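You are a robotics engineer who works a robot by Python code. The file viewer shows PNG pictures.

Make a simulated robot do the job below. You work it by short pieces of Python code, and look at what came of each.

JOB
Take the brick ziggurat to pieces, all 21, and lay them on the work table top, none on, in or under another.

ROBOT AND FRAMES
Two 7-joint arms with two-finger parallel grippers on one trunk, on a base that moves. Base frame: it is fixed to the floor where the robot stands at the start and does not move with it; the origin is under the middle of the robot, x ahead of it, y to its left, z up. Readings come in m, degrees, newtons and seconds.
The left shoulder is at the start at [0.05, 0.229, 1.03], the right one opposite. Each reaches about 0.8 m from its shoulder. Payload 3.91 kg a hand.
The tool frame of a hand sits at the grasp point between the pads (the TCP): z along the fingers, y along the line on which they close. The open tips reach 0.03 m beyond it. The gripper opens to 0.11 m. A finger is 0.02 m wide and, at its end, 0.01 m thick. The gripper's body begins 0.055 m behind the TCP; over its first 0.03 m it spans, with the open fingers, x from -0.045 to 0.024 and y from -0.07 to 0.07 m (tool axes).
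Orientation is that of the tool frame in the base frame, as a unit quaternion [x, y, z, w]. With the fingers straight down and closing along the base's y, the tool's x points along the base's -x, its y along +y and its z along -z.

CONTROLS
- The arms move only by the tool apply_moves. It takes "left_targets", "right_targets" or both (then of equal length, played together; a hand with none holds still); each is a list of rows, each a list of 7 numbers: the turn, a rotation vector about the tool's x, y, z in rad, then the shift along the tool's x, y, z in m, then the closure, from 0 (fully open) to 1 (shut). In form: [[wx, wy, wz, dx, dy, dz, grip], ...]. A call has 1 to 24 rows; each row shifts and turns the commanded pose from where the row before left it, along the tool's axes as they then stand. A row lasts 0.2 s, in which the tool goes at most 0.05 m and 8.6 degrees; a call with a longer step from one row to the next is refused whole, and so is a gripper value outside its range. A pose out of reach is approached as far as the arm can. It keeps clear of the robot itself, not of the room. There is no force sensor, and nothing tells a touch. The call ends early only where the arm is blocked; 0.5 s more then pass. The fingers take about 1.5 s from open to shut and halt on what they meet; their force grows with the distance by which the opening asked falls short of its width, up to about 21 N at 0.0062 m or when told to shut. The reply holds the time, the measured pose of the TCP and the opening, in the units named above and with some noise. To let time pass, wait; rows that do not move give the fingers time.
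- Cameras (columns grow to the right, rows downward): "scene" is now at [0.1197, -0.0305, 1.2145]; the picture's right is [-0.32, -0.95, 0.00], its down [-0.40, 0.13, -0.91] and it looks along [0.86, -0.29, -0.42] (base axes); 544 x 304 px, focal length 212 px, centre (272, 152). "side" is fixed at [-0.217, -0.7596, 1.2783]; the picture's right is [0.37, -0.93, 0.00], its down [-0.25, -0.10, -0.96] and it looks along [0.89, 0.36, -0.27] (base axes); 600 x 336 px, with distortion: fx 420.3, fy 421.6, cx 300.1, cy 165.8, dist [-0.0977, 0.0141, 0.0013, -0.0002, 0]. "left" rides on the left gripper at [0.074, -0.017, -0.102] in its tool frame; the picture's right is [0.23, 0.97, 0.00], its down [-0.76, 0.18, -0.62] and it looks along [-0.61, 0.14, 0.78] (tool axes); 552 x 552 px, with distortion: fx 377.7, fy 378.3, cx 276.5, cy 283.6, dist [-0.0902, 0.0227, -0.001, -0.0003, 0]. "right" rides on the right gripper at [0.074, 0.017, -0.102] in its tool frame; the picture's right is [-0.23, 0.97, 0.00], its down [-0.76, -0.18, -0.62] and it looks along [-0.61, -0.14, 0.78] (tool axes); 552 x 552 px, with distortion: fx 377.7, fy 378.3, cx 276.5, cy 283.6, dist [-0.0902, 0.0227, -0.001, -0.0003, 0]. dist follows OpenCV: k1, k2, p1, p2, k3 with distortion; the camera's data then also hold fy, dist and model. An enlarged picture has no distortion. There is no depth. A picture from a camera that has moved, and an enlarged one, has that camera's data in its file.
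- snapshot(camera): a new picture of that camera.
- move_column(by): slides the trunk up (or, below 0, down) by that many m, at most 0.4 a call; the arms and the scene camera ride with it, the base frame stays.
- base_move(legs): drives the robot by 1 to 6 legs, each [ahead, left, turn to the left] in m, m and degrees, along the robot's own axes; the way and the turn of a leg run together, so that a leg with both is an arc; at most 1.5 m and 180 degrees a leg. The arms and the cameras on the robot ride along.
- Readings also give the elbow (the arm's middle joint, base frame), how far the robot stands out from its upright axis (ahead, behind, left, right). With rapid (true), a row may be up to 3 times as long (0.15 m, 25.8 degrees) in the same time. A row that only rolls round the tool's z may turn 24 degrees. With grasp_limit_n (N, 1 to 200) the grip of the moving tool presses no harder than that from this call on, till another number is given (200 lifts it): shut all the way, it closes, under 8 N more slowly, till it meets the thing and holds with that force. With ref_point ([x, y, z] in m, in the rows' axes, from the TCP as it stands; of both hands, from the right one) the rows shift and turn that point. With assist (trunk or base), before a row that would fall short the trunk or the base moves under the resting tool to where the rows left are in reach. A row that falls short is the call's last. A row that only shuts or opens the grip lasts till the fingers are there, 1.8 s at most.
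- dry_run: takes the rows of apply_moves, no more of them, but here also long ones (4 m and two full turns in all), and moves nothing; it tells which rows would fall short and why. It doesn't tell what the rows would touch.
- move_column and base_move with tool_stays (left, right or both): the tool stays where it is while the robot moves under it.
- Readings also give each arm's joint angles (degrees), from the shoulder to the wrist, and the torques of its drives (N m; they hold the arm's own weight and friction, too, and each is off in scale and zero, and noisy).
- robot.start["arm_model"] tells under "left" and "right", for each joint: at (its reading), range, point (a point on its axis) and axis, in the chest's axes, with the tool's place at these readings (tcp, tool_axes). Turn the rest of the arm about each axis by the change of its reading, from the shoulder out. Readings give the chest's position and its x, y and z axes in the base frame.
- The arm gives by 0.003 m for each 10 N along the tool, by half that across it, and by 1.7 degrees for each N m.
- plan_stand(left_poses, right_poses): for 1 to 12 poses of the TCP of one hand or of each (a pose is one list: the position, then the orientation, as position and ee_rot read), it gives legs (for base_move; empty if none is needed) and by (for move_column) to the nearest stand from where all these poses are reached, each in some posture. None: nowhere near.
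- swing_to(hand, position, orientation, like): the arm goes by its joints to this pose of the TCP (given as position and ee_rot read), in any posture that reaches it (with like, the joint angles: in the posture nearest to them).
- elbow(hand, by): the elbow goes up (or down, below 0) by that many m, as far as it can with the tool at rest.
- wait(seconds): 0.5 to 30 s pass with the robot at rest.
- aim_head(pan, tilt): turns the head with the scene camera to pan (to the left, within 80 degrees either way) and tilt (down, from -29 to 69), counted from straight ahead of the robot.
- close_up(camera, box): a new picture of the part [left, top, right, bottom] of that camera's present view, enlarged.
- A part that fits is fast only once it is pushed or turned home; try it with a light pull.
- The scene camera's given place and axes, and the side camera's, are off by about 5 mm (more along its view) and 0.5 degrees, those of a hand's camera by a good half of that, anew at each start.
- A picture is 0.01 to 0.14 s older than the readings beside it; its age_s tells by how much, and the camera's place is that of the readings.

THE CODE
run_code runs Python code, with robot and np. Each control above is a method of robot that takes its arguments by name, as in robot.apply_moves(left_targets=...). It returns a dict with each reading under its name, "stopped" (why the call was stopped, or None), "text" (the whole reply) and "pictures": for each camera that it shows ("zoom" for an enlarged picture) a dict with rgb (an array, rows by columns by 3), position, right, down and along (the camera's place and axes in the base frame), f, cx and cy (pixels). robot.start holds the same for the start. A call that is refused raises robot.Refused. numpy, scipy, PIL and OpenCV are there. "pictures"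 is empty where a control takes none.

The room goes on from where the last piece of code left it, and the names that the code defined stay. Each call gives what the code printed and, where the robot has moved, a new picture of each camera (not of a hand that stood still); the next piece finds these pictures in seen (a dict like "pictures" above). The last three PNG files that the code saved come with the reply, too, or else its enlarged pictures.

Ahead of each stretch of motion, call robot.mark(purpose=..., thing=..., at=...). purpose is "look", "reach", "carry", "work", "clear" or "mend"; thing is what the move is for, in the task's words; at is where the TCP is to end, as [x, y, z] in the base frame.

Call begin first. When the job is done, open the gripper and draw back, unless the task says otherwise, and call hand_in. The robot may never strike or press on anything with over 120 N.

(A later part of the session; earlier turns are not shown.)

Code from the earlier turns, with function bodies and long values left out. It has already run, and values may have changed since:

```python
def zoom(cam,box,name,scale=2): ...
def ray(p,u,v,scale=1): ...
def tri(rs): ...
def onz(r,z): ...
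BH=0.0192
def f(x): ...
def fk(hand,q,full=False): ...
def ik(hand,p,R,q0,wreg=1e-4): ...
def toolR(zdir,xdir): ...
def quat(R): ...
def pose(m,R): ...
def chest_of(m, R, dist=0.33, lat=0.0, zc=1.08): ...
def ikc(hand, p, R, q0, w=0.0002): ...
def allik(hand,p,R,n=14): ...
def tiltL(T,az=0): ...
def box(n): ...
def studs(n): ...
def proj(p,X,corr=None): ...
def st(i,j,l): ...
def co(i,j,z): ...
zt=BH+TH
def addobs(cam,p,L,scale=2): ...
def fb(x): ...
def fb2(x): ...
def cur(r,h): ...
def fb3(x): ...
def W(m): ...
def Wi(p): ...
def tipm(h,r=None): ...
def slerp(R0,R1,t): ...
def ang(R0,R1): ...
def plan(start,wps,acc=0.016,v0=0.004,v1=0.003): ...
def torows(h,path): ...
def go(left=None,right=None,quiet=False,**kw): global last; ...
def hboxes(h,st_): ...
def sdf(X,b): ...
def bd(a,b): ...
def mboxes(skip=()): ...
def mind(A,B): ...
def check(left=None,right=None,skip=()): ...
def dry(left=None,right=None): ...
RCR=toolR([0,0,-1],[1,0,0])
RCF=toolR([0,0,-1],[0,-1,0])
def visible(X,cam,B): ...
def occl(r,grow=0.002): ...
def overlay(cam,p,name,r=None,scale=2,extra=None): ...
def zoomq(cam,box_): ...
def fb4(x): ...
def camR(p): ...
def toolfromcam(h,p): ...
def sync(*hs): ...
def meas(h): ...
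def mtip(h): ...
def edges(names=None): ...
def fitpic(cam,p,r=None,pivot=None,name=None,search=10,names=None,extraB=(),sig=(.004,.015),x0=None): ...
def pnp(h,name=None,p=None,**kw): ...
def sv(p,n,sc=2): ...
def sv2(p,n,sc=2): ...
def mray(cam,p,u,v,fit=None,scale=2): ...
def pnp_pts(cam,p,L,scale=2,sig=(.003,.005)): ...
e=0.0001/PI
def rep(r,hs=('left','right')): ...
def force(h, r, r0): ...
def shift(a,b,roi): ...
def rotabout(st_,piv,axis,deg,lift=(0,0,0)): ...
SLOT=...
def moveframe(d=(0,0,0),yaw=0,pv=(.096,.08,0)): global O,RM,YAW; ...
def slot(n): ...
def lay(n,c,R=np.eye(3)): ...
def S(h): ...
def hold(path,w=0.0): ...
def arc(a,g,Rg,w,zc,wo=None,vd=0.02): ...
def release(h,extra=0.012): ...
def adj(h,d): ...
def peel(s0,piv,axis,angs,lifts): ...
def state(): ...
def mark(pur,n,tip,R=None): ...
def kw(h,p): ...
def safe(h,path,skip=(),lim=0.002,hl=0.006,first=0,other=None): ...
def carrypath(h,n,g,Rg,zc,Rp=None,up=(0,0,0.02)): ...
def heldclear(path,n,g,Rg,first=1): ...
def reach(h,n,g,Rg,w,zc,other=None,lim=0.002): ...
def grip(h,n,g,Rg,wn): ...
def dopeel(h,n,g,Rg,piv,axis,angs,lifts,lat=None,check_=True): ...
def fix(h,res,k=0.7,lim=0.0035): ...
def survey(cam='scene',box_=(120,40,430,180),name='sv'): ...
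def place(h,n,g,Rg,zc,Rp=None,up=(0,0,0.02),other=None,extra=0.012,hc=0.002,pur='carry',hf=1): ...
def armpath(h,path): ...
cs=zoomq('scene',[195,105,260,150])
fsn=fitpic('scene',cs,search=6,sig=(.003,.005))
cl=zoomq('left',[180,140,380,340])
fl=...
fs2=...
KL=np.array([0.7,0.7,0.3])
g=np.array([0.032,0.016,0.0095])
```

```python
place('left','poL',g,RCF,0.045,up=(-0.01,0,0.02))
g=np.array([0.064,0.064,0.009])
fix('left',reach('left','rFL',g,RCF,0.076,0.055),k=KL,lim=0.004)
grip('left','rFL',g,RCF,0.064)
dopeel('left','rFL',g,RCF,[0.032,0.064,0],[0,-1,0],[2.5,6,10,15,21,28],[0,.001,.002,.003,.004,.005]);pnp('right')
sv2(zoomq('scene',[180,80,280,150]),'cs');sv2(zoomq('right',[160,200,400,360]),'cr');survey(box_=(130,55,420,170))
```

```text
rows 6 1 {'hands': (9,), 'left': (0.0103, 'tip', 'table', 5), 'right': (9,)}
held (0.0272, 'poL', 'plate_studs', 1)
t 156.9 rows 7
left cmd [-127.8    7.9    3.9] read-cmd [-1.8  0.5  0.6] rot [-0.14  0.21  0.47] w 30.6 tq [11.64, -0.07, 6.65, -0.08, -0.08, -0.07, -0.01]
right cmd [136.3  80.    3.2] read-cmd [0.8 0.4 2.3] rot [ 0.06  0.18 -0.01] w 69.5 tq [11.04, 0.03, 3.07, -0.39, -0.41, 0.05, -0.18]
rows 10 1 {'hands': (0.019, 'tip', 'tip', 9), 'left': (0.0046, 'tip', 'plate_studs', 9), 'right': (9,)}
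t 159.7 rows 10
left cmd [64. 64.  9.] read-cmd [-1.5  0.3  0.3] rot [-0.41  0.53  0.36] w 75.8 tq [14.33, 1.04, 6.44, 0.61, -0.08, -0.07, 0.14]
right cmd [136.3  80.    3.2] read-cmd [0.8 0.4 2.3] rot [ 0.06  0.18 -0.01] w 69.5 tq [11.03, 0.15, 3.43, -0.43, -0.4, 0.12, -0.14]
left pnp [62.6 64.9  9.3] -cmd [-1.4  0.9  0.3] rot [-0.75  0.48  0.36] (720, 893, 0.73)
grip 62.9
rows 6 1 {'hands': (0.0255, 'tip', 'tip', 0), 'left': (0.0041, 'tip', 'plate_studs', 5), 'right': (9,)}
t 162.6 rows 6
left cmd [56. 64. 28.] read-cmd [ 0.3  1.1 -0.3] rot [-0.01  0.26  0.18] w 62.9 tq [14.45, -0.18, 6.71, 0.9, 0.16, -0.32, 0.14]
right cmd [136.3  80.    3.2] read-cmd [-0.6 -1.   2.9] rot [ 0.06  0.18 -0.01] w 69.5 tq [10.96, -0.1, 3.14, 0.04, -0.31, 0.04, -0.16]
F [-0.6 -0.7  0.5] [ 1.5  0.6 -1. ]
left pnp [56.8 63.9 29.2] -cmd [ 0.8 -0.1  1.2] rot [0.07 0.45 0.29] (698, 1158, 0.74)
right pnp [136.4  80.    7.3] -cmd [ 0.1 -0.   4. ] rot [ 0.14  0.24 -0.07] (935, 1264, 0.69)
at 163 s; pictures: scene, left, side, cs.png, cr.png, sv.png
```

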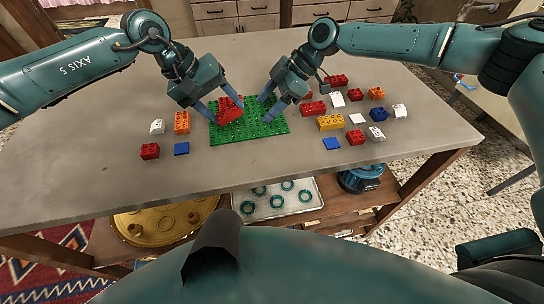

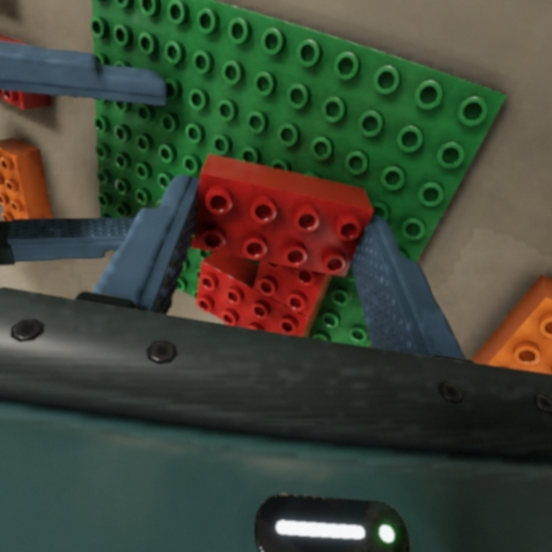

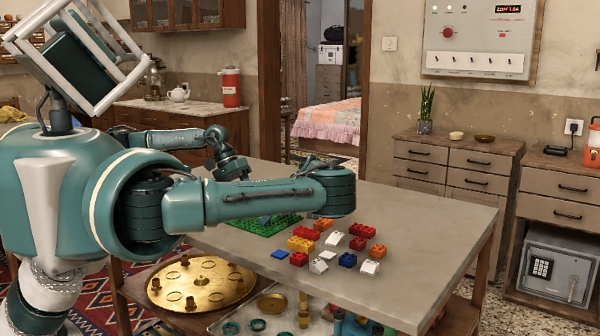

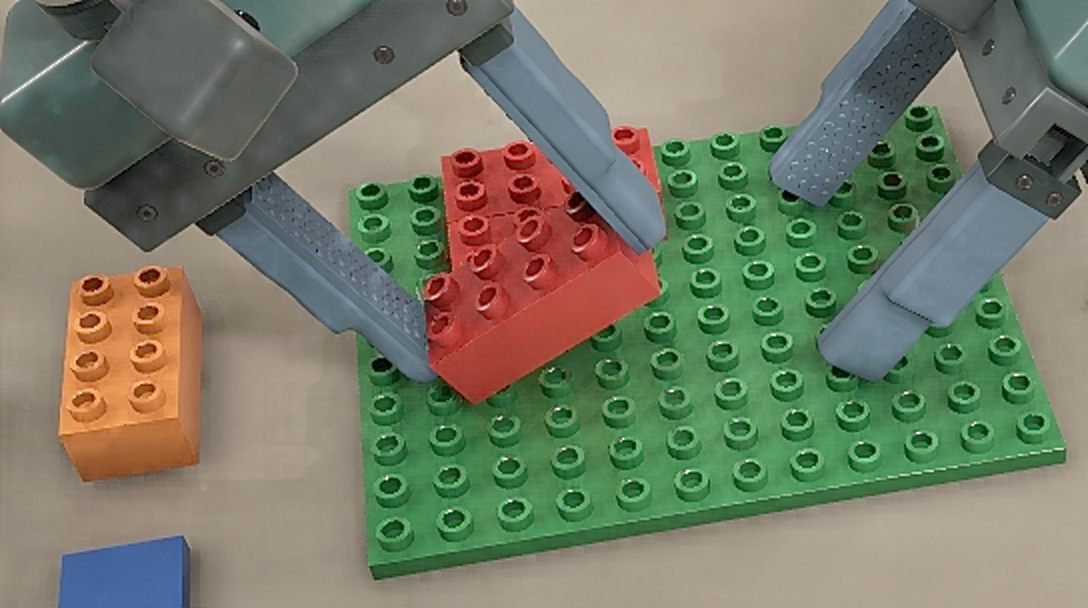

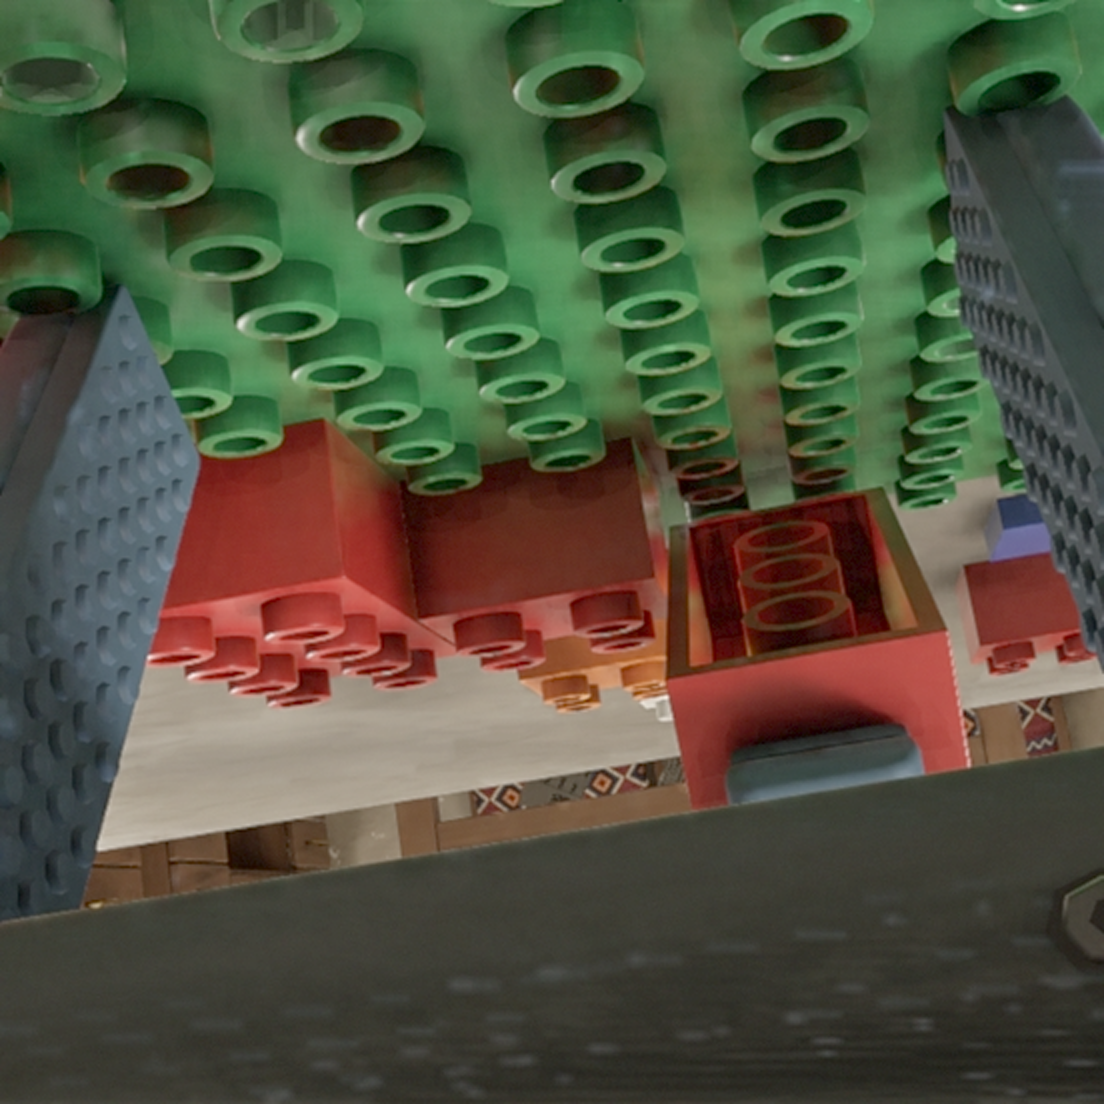

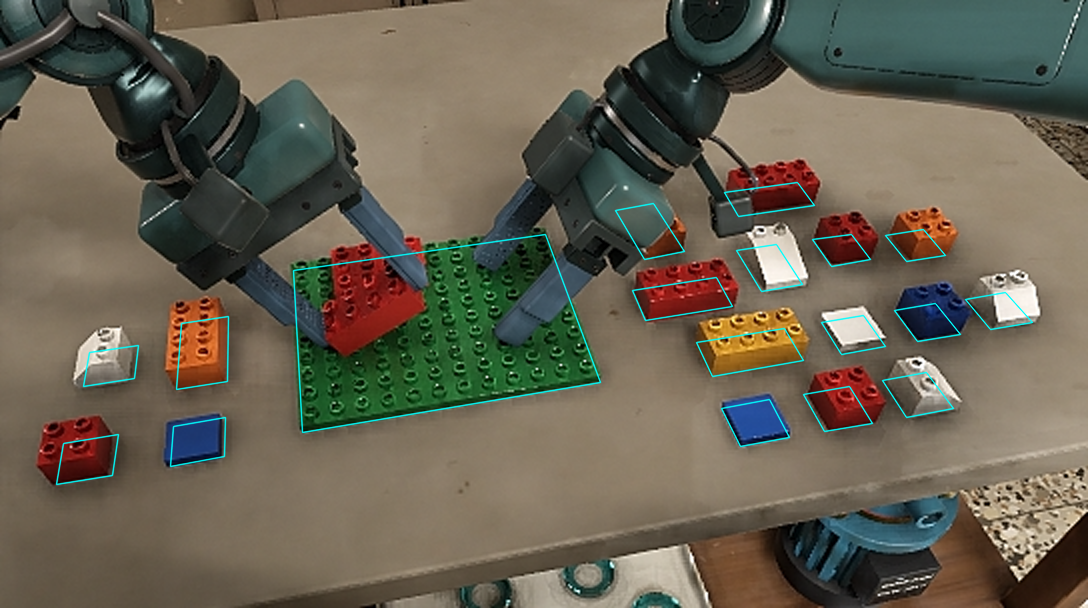

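```python
place('left','rFL',g,RCF,0.058,up=(-0.01,-0.002,0.022))
g=np.array([0.048,0.096,0.009])
fix('left',reach('left','rML',g,RCF,0.044,0.055),k=KL,lim=0.004)
grip('left','rML',g,RCF,0.032)
dopeel('left','rML',g,RCF,[0.032,0.096,0],[0,-1,0],[3,9,16,23,29],[0,.001,.002,.003,.005]);pnp('right')
sv2(zoomq('right',[160,200,400,360]),'cr');survey(box_=(100,55,420,175))
```

```text
rows 10 1 {'hands': (0.0894, 'fing', 'body', 0), 'left': (0.0098, 'tip', 'table', 9), 'right': (9,)}
held (0.0166, 'rFL', 'rML_studs', 1)
t 165.1 rows 11
left cmd [-207.2   88.4    3.4] read-cmd [ 0.5 -0.4  0.6] rot [-0.13  0.1   0.36] w 62.9 tq [13.14, -0.32, 7.27, 0.52, -0.09, -0.02, 0.05]
right cmd [136.3  80.    3.2] read-cmd [-0.6 -1.1  2.9] rot [0.   0.22 0.11] w 69.6 tq [10.74, -0.01, 3.35, -0.35, -0.35, 0.21, -0.14]
rows 11 1 {'hands': (0.0385, 'body', 'body', 10), 'left': (0.0046, 'tip', 'plate_studs', 10), 'right': (9,)}
t 168.4 rows 11
left cmd [48. 96.  9.] read-cmd [ 0.2 -0.8 -0.7] rot [0.06 0.47 0.47] w 43.6 tq [14.71, -0.38, 6.56, 0.64, -0.11, -0.02, 0.02]
right cmd [136.3  80.    3.2] read-cmd [-0.6 -1.   2.9] rot [ 0.06  0.18 -0.01] w 69.6 tq [11.07, -0.25, 3.27, -0.36, -0.34, 0.19, -0.17]
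left pnp [48.2 95.8  8.9] -cmd [ 0.2 -0.2 -0.1] rot [1.16 0.48 0.19] (616, 783, 0.77)
grip 30.7
rows 5 1 {'hands': (0.0436, 'body', 'body', 0), 'left': (0.0032, 'tip', 'plate_studs', 3), 'right': (9,)}
t 171.6 rows 5
left cmd [41.6 96.  20.6] read-cmd [-0.8 -1.5 -0.7] rot [-0.27  0.17  0.32] w 30.6 tq [13.6, 0.56, 6.64, 2.04, 0.2, -0.48, 0.09]
right cmd [136.3  80.    3.2] read-cmd [-0.7 -0.7  2.9] rot [ 0.06  0.18 -0.01] w 69.6 tq [11.08, 0.2, 3.22, -0.12, -0.31, 0.03, -0.16]
F [ 0.5 -0.7 -0.2] [-0.9 -6.   2.3]
left pnp [42.2 94.8 20.3] -cmd [ 0.5 -1.2 -0.3] rot [0.22 0.4  0.4 ] (637, 1013, 0.72)
right pnp [136.2  79.9   7.2] -cmd [-0.1 -0.1  3.9] rot [0.1  0.29 0.07] (923, 1255, 0.69)
at 172 s; pictures: scene, left, side, cr.png, sv.png
```

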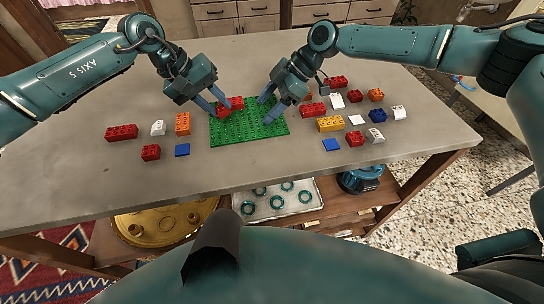

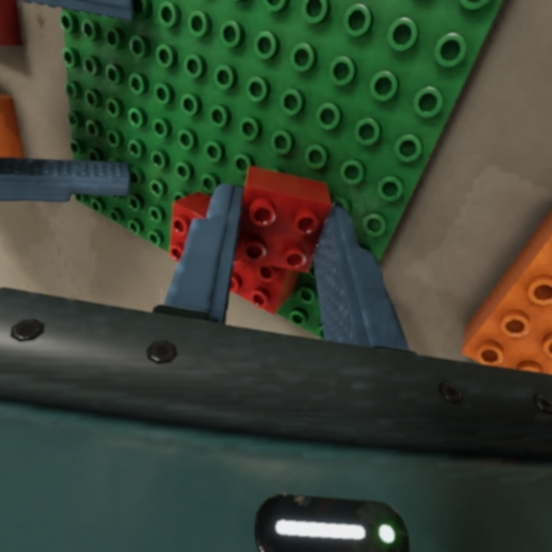

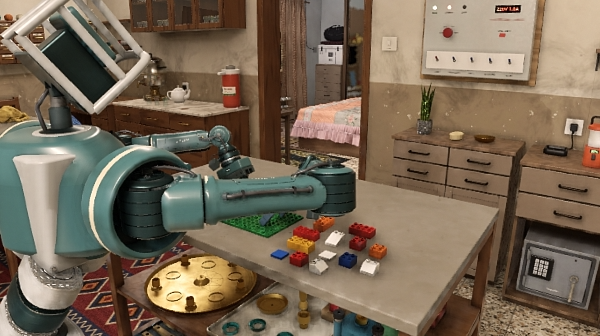

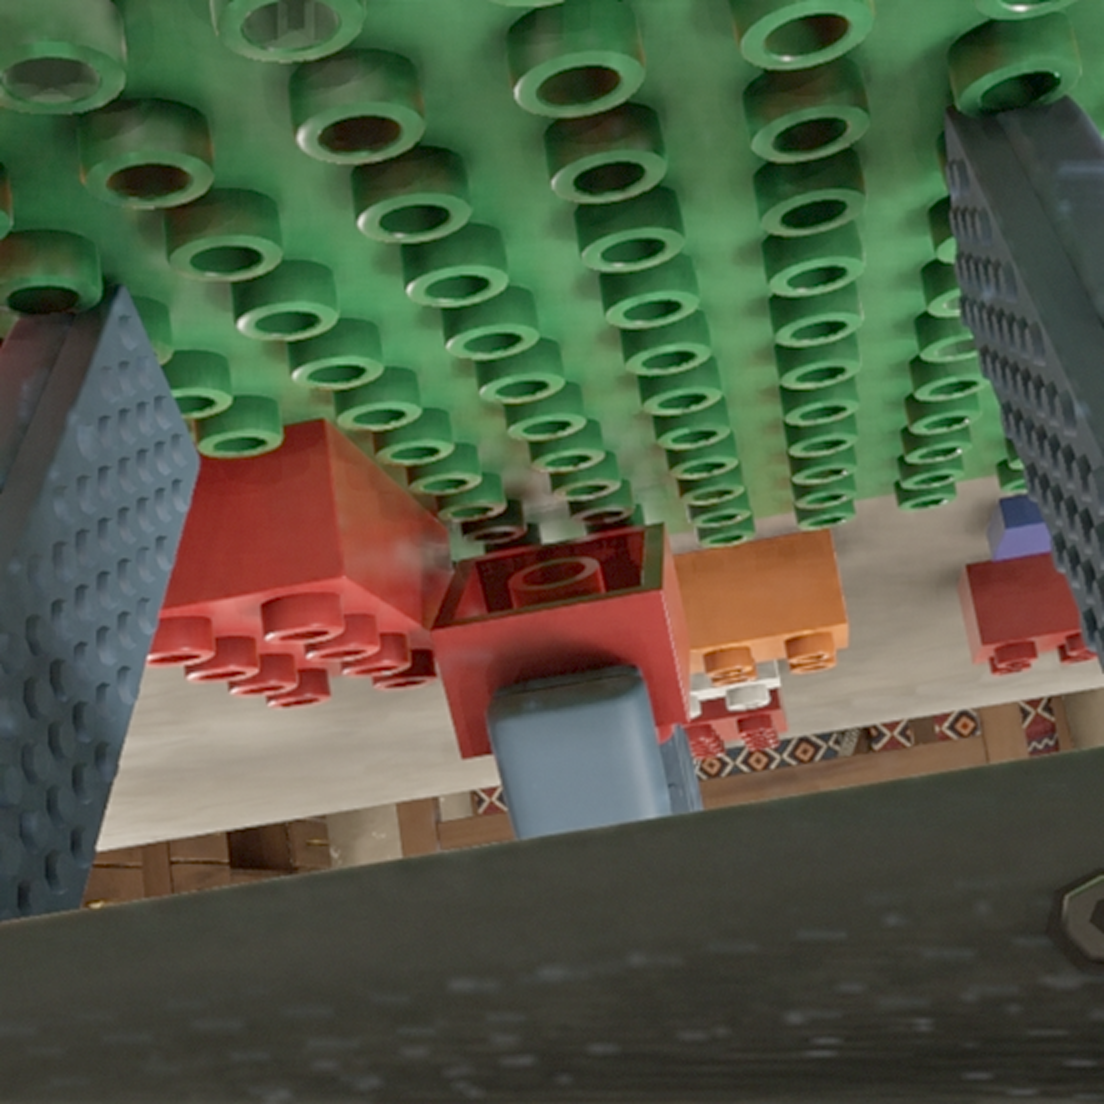

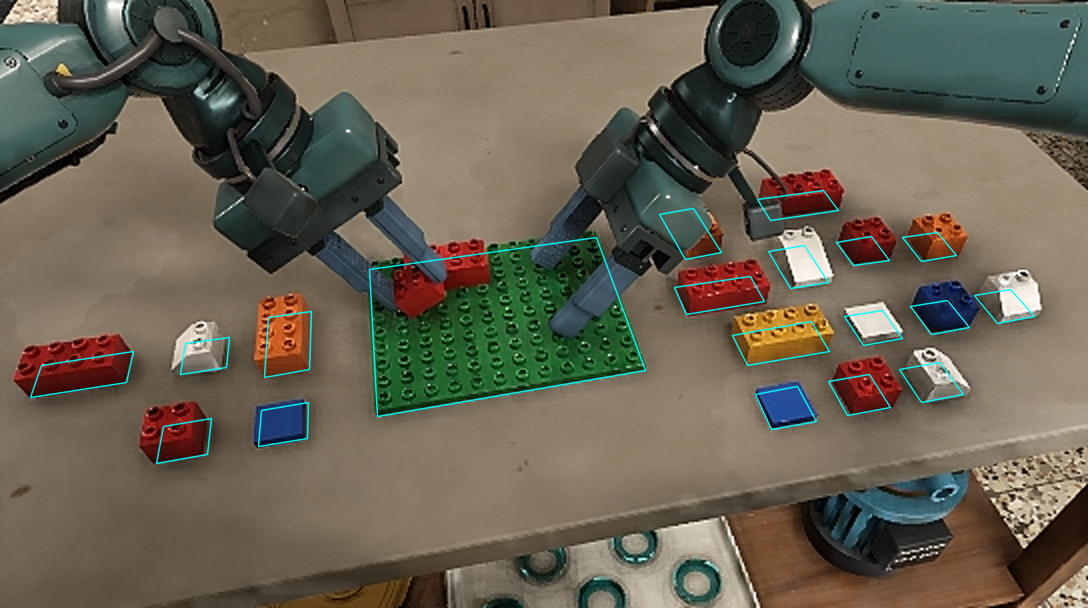

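```python
place('left','rML',g,RCF,0.055,up=(-0.01,-0.003,0.028))
g=np.array([0.064,0.128,0.009])
fix('left',reach('left','rBL',g,RCF,0.076,0.055),k=KL,lim=0.004)
grip('left','rBL',g,RCF,0.064)
dopeel('left','rBL',g,RCF,[0.032,0.128,0],[0,-1,0],[2.5,6,10,15,21,28],[0,.001,.002,.003,.004,.005]);pnp('right')
sv2(zoomq('right',[160,200,400,360]),'cr');survey(box_=(100,55,420,175))
```

```text
rows 9 1 {'hands': (9,), 'left': (0.0098, 'tip', 'table', 8), 'right': (9,)}
held (0.021, 'rML', 'orL', 3)
t 174.0 rows 10
left cmd [-192.8    8.3    3.4] read-cmd [ 1.3  1.3 -1.4] rot [ 0.01 -0.11  0.13] w 30.6 tq [10.54, 0.77, 6.48, 1.08, 0.05, -0.08, 0.01]
right cmd [136.3  80.    3.2] read-cmd [-0.7 -0.7  2.9] rot [ 0.06  0.18 -0.01] w 69.5 tq [10.58, -0.06, 3.15, -0.47, -0.34, 0.05, -0.22]
rows 12 1 {'hands': (0.0167, 'tip', 'tip', 11), 'left': (0.0046, 'tip', 'plate_studs', 11), 'right': (9,)}
t 177.7 rows 12
left cmd [ 64. 128.   9.] read-cmd [-1.3 -0.7 -2.4] rot [0.09 0.24 0.36] w 75.9 tq [16.4, 0.48, 5.29, 0.78, 0.02, 0.11, 0.03]
right cmd [136.3  80.    3.2] read-cmd [-0.7 -0.7  2.9] rot [ 0.06  0.18 -0.01] w 69.5 tq [11.14, -0.18, 3.36, -0.2, -0.35, 0.03, -0.19]
left pnp [ 62.7 127.7   6.9] -cmd [-1.3 -0.3 -2.1] rot [0.09 0.61 0.69] (676, 766, 0.77)
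grip 62.5
rows 6 1 {'hands': (0.024, 'tip', 'tip', 0), 'left': (0.0042, 'tip', 'plate_studs', 0), 'right': (9,)}
t 180.7 rows 6
left cmd [ 56. 128.  28.] read-cmd [ 1.8 -0.7 -0.8] rot [0.22 0.18 0.24] w 62.5 tq [14.95, -0.24, 6.06, 2.14, 0.4, -0.27, 0.0]
right cmd [136.3  80.    3.2] read-cmd [-0.2 -0.5  2.8] rot [ 0.09  0.11 -0.19] w 69.4 tq [10.9, -0.8, 3.5, -0.21, -0.26, 0.11, -0.21]
F [-1.5  0.6 -0.8] [-2.4 -1.4  0.2]
left pnp [ 56.9 126.9  28.2] -cmd [ 0.9 -1.1  0.2] rot [0.86 0.44 0.45] (548, 851, 0.7)
right pnp [136.   79.8   7.2] -cmd [-0.3 -0.2  3.9] rot [0.14 0.31 0.18] (928, 1255, 0.7)
at 181 s; pictures: scene, left, side, cr.png, sv.png
```

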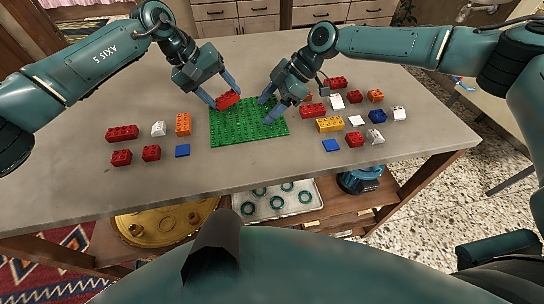

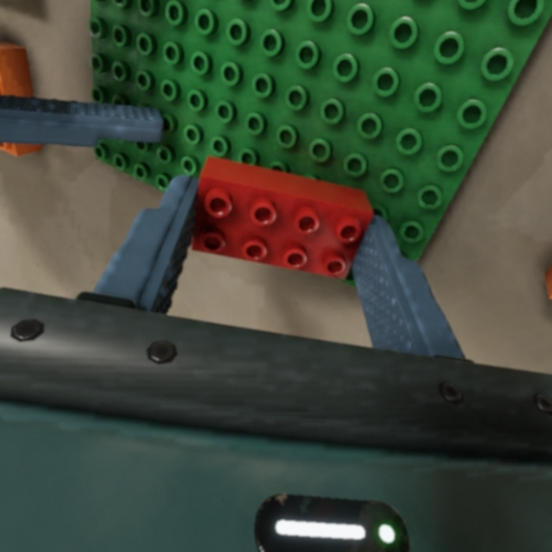

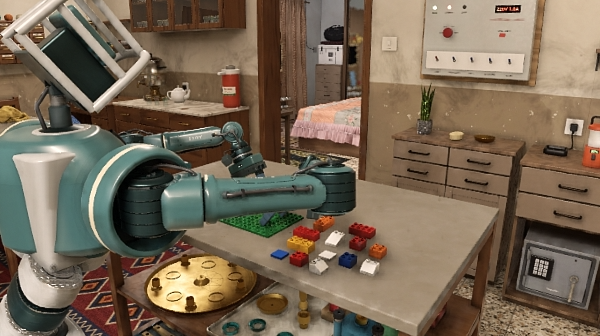

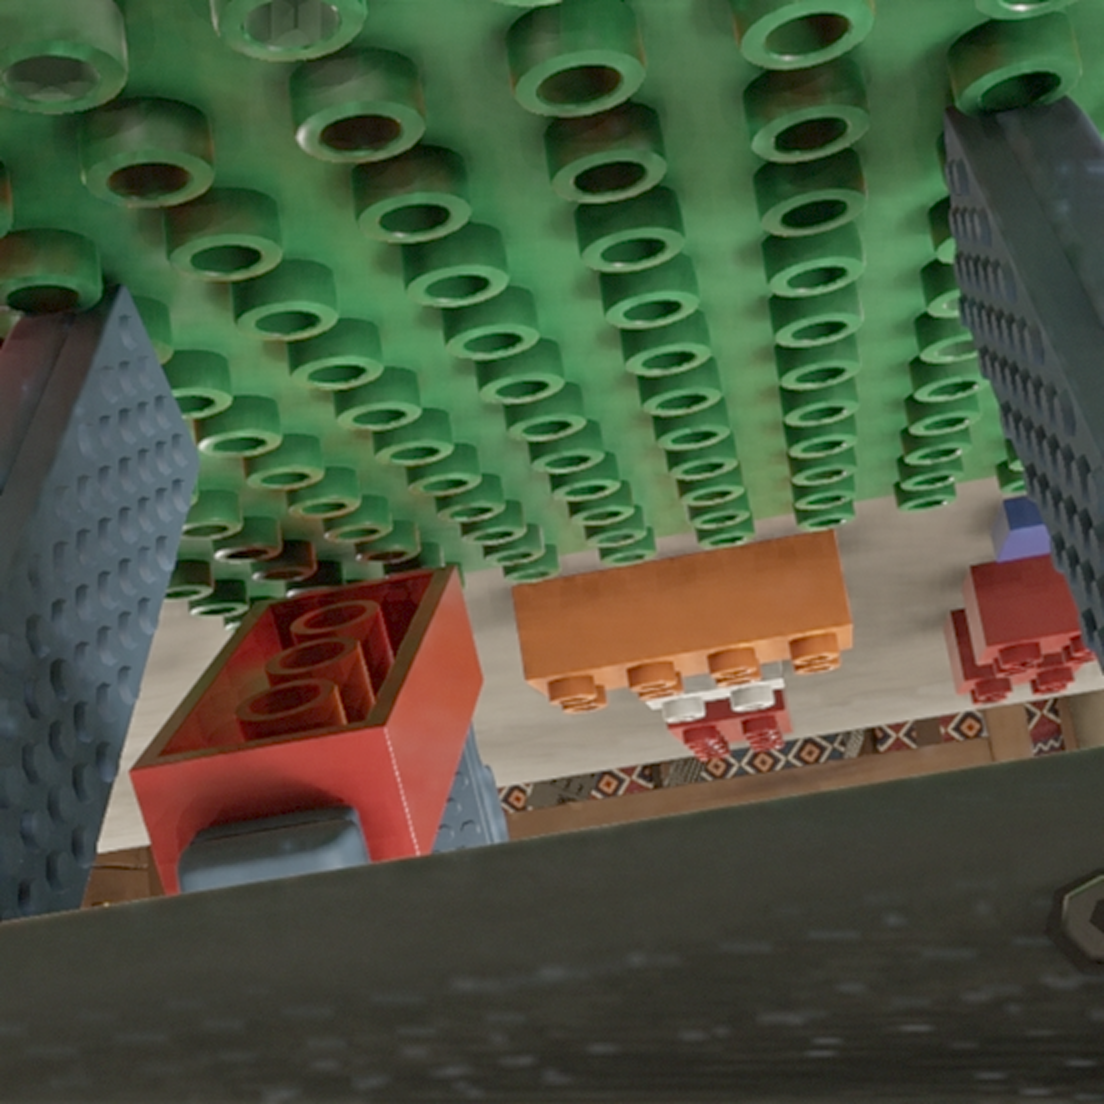

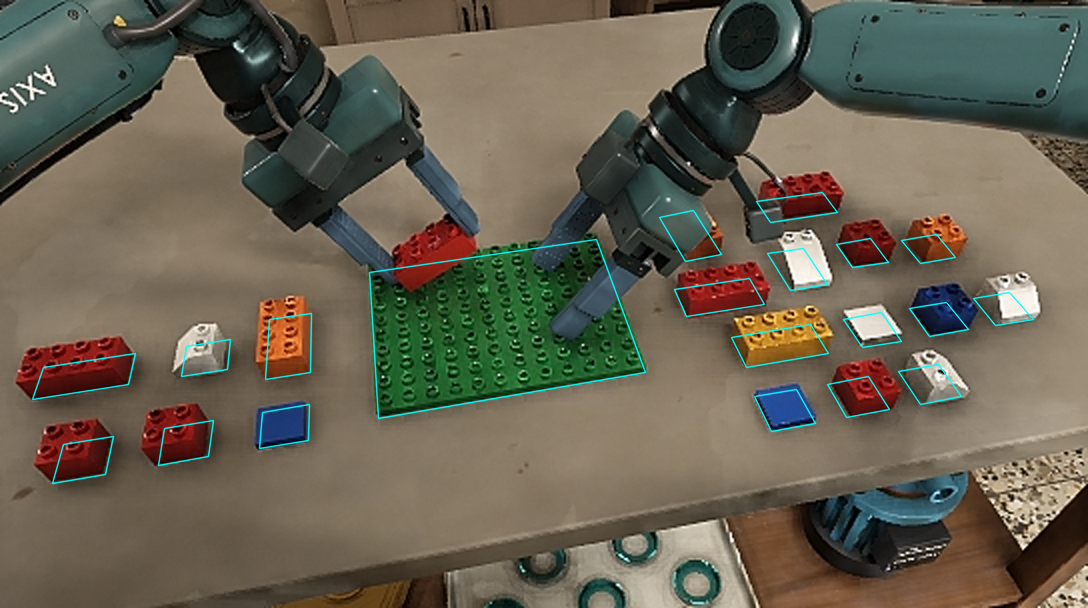

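```python
SLOT['rBL']=(-.135,.155)
a=S('right')
pr=plan(a,[dict(p=a[0]+[0,0,0.03],v=0.015,b=0.015),dict(p=[0.26,0.03,0.15],R=RCR,w=0.11)])
g=np.array([0.064,0.128,0.008])
path,Q=carrypath('left','rBL',g,RCF,0.055,up=(-0.01,0,0.02))
check(left=[(p,R,.063) for p,R,_ in path],right=pr[1:]);print(heldclear(path,'rBL',g,RCF));dry(left=path,right=pr)
assert check(right=pr[2:])['right'][0]>0.002
mark('carry','rBL',path[-1][0],RCF);r=go(left=path,right=pr)
assert r['left_width']>0.06 and abs(tipm('left',r)[0][2]-tipm('left')[0][2])<0.0045
lay('rBL',slot('rBL'))
a=release('left');pl=[a]
mark('clear','rBL',a[0],RCF);go(left=pl,quiet=True)
pl=plan(a,[dict(p=a[0]+[0,0,0.06],w=0.09,b=0.03),dict(p=[-0.15,0.02,0.15],w=0.11)])
safe('left',pl);mark('clear','rBL',pl[-1][0],RCF);go(left=pl)
survey(box_=(85,55,425,180));sv(zoomq('side',[150,165,400,290]),'d')
```

```text
rows 9 8 {'hands': (0.0459, 'tip', 'tip', 0), 'left': (0.0088, 'tip', 'table', 8), 'right': (0.0189, 'tip', 'plate_studs', 0)}
held (0.0209, 'rBL', 'orL', 3)
0.0209
every row is in reach
rows 1 7 {'hands': (0.0535, 'tip', 'tip', 0), 'left': (9,), 'right': (0.0395, 'tip', 'plate_studs', 0)}
t 183.0 rows 9
left cmd [-131.8  157.9    2.4] read-cmd [ 0.4 -0.5 -1.4] rot [-0.48  0.17  0.24] w 62.5 tq [15.97, 0.61, 5.1, 1.13, 0.06, 0.08, 0.09]
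right cmd [260.  30. 150.] read-cmd [-0.5 -2.3  0.2] rot [ 0.11 -0.23  0.06] w 107.8 tq [12.75, -1.82, 4.83, -2.0, -0.17, 0.0, -0.04]
rows 8 1 {'hands': (9,), 'left': (0.0066, 'tip', 'rBL', 0), 'right': (9,)}
t 185.9 rows 8
left cmd [-150.   20.  150.] read-cmd [ 2.5 -0.2  3. ] rot [-0.17  0.44  0.36] w 108.6 tq [11.3, -1.1, 6.59, -1.09, 0.03, 0.11, -0.03]
right cmd [260.  30. 150.] read-cmd [-0.5 -2.   0.2] rot [ 0.11 -0.23  0.06] w 107.8 tq [12.54, -2.05, 5.27, -2.07, -0.07, 0.06, -0.07]
at 186 s; pictures: scene, right, left, side, sv.png, d.png
```

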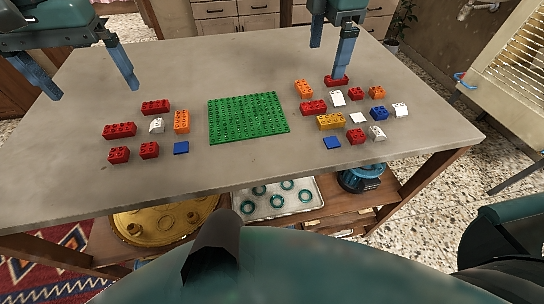

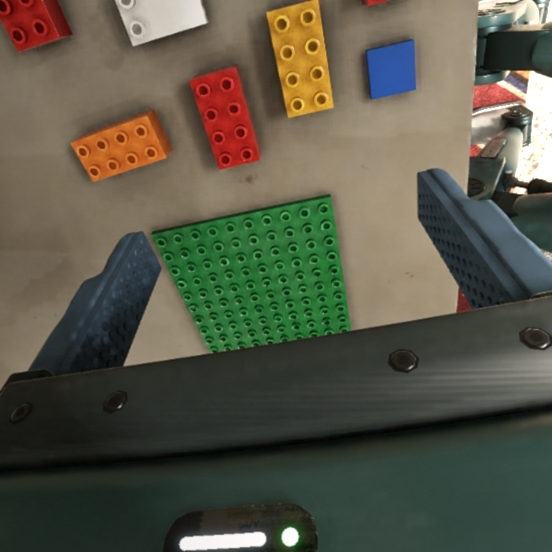

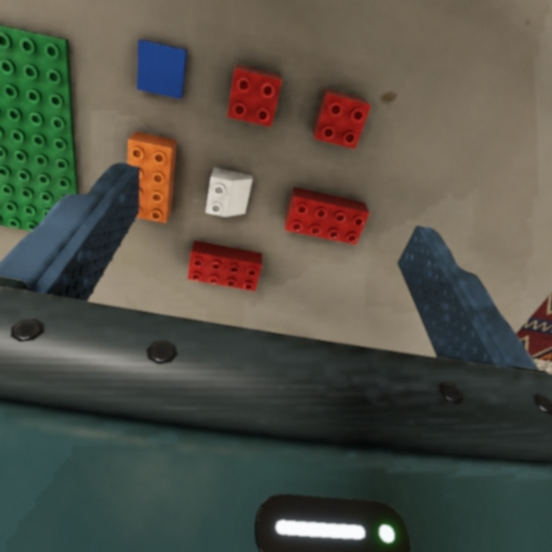

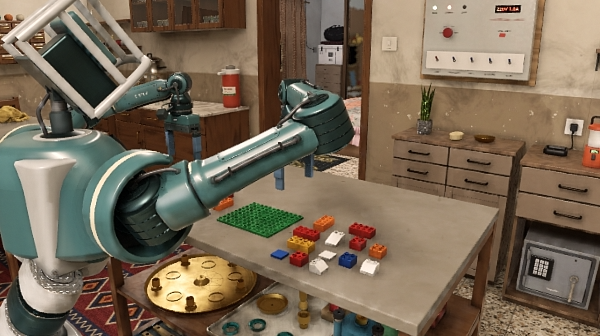

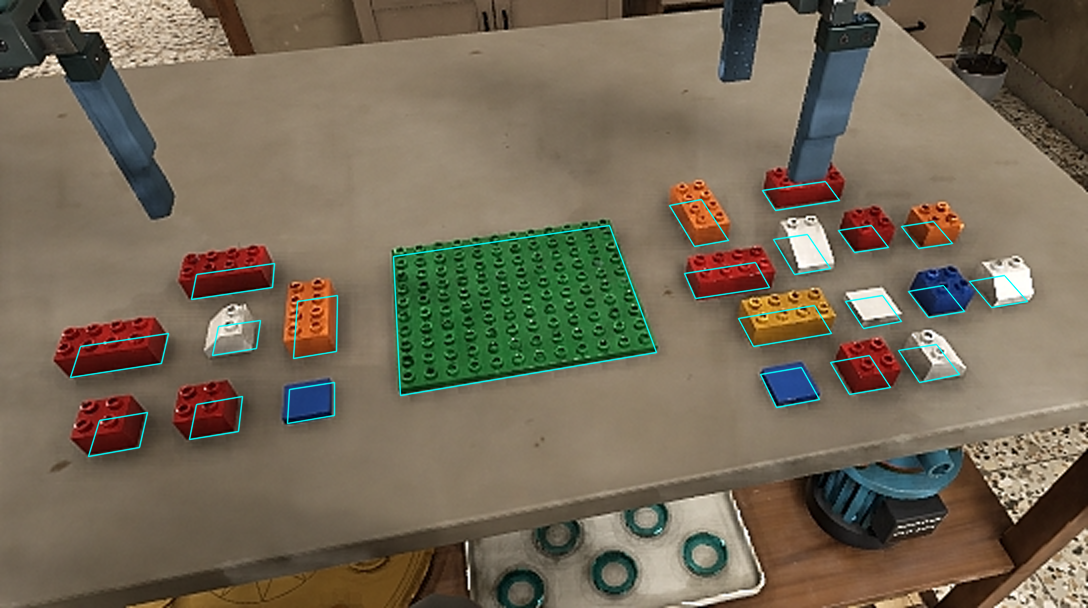

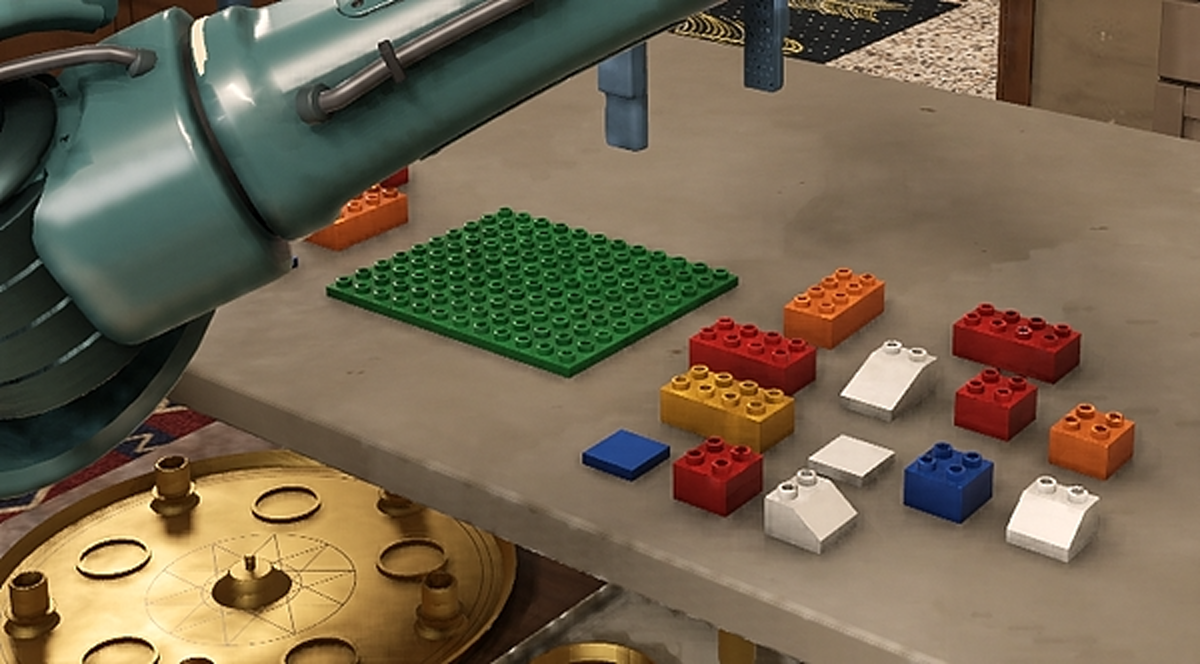

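```python
sv2(zoomq('side',[268,208,390,282]),'d');sv2(zoomq('scene',[98,92,202,170]),'s');sv2(zoomq('left',[110,25,390,305]),'l')
```

```text
at 186 s; pictures: d.png, s.png, l.png
```

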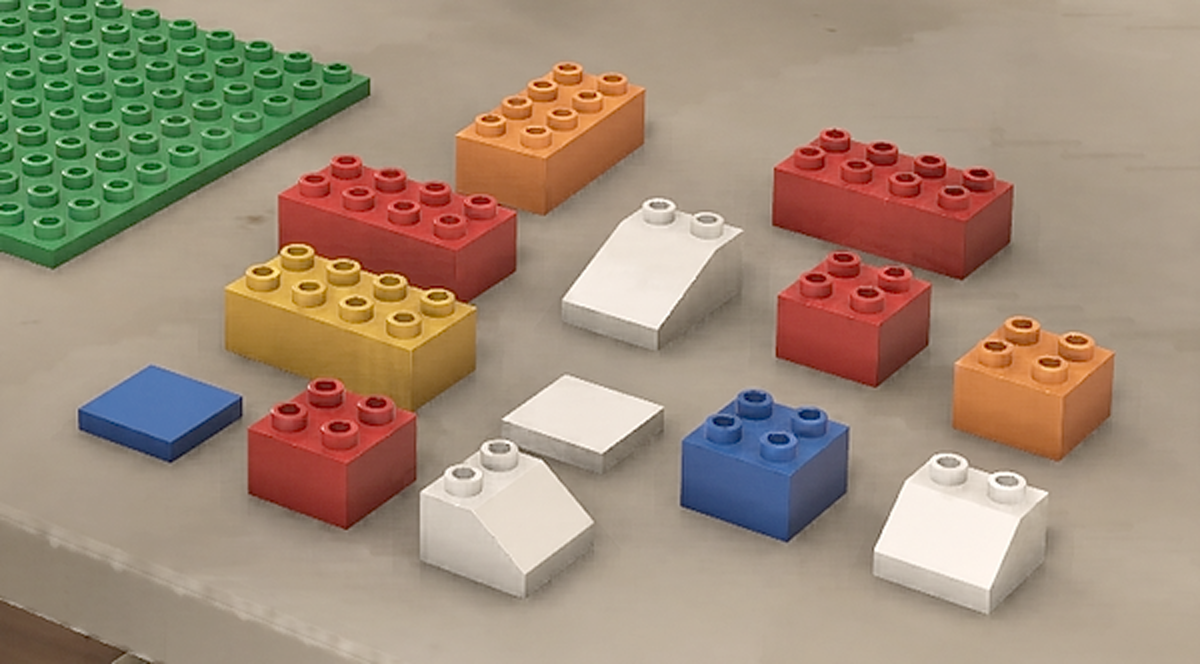

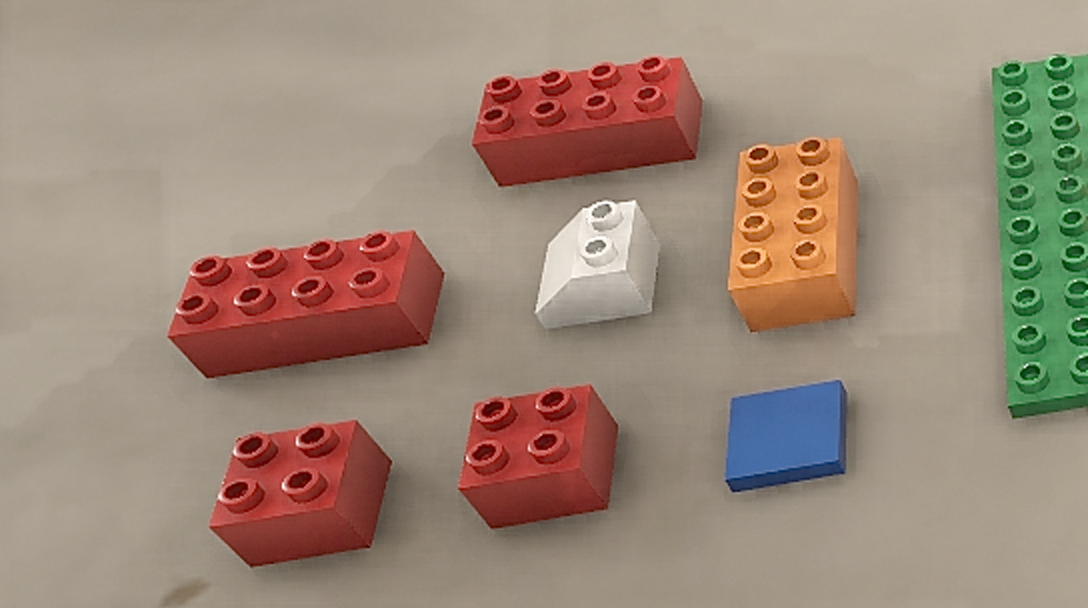

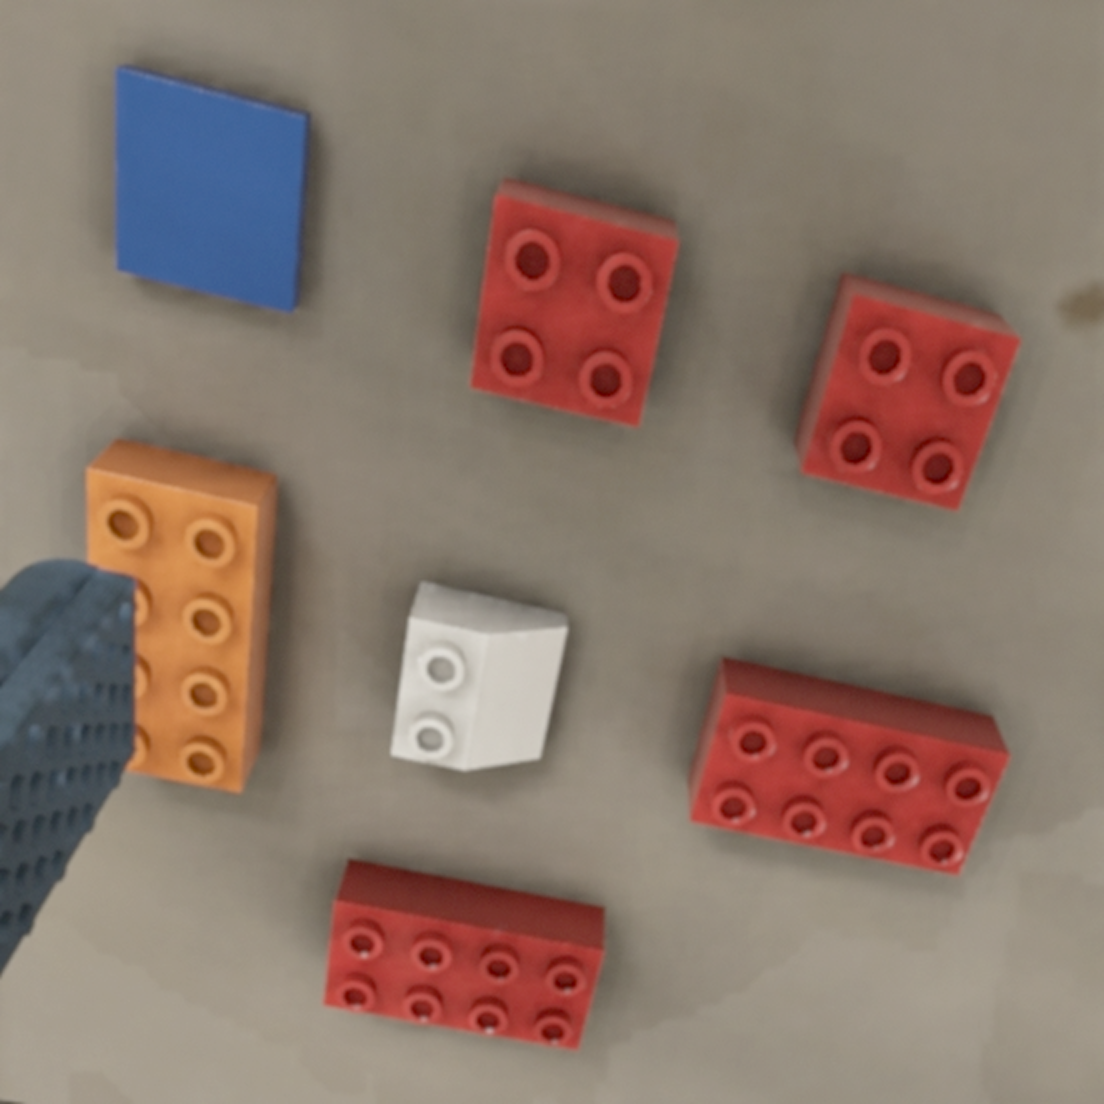

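Request:
hand_in()

```text
Handed in.
```

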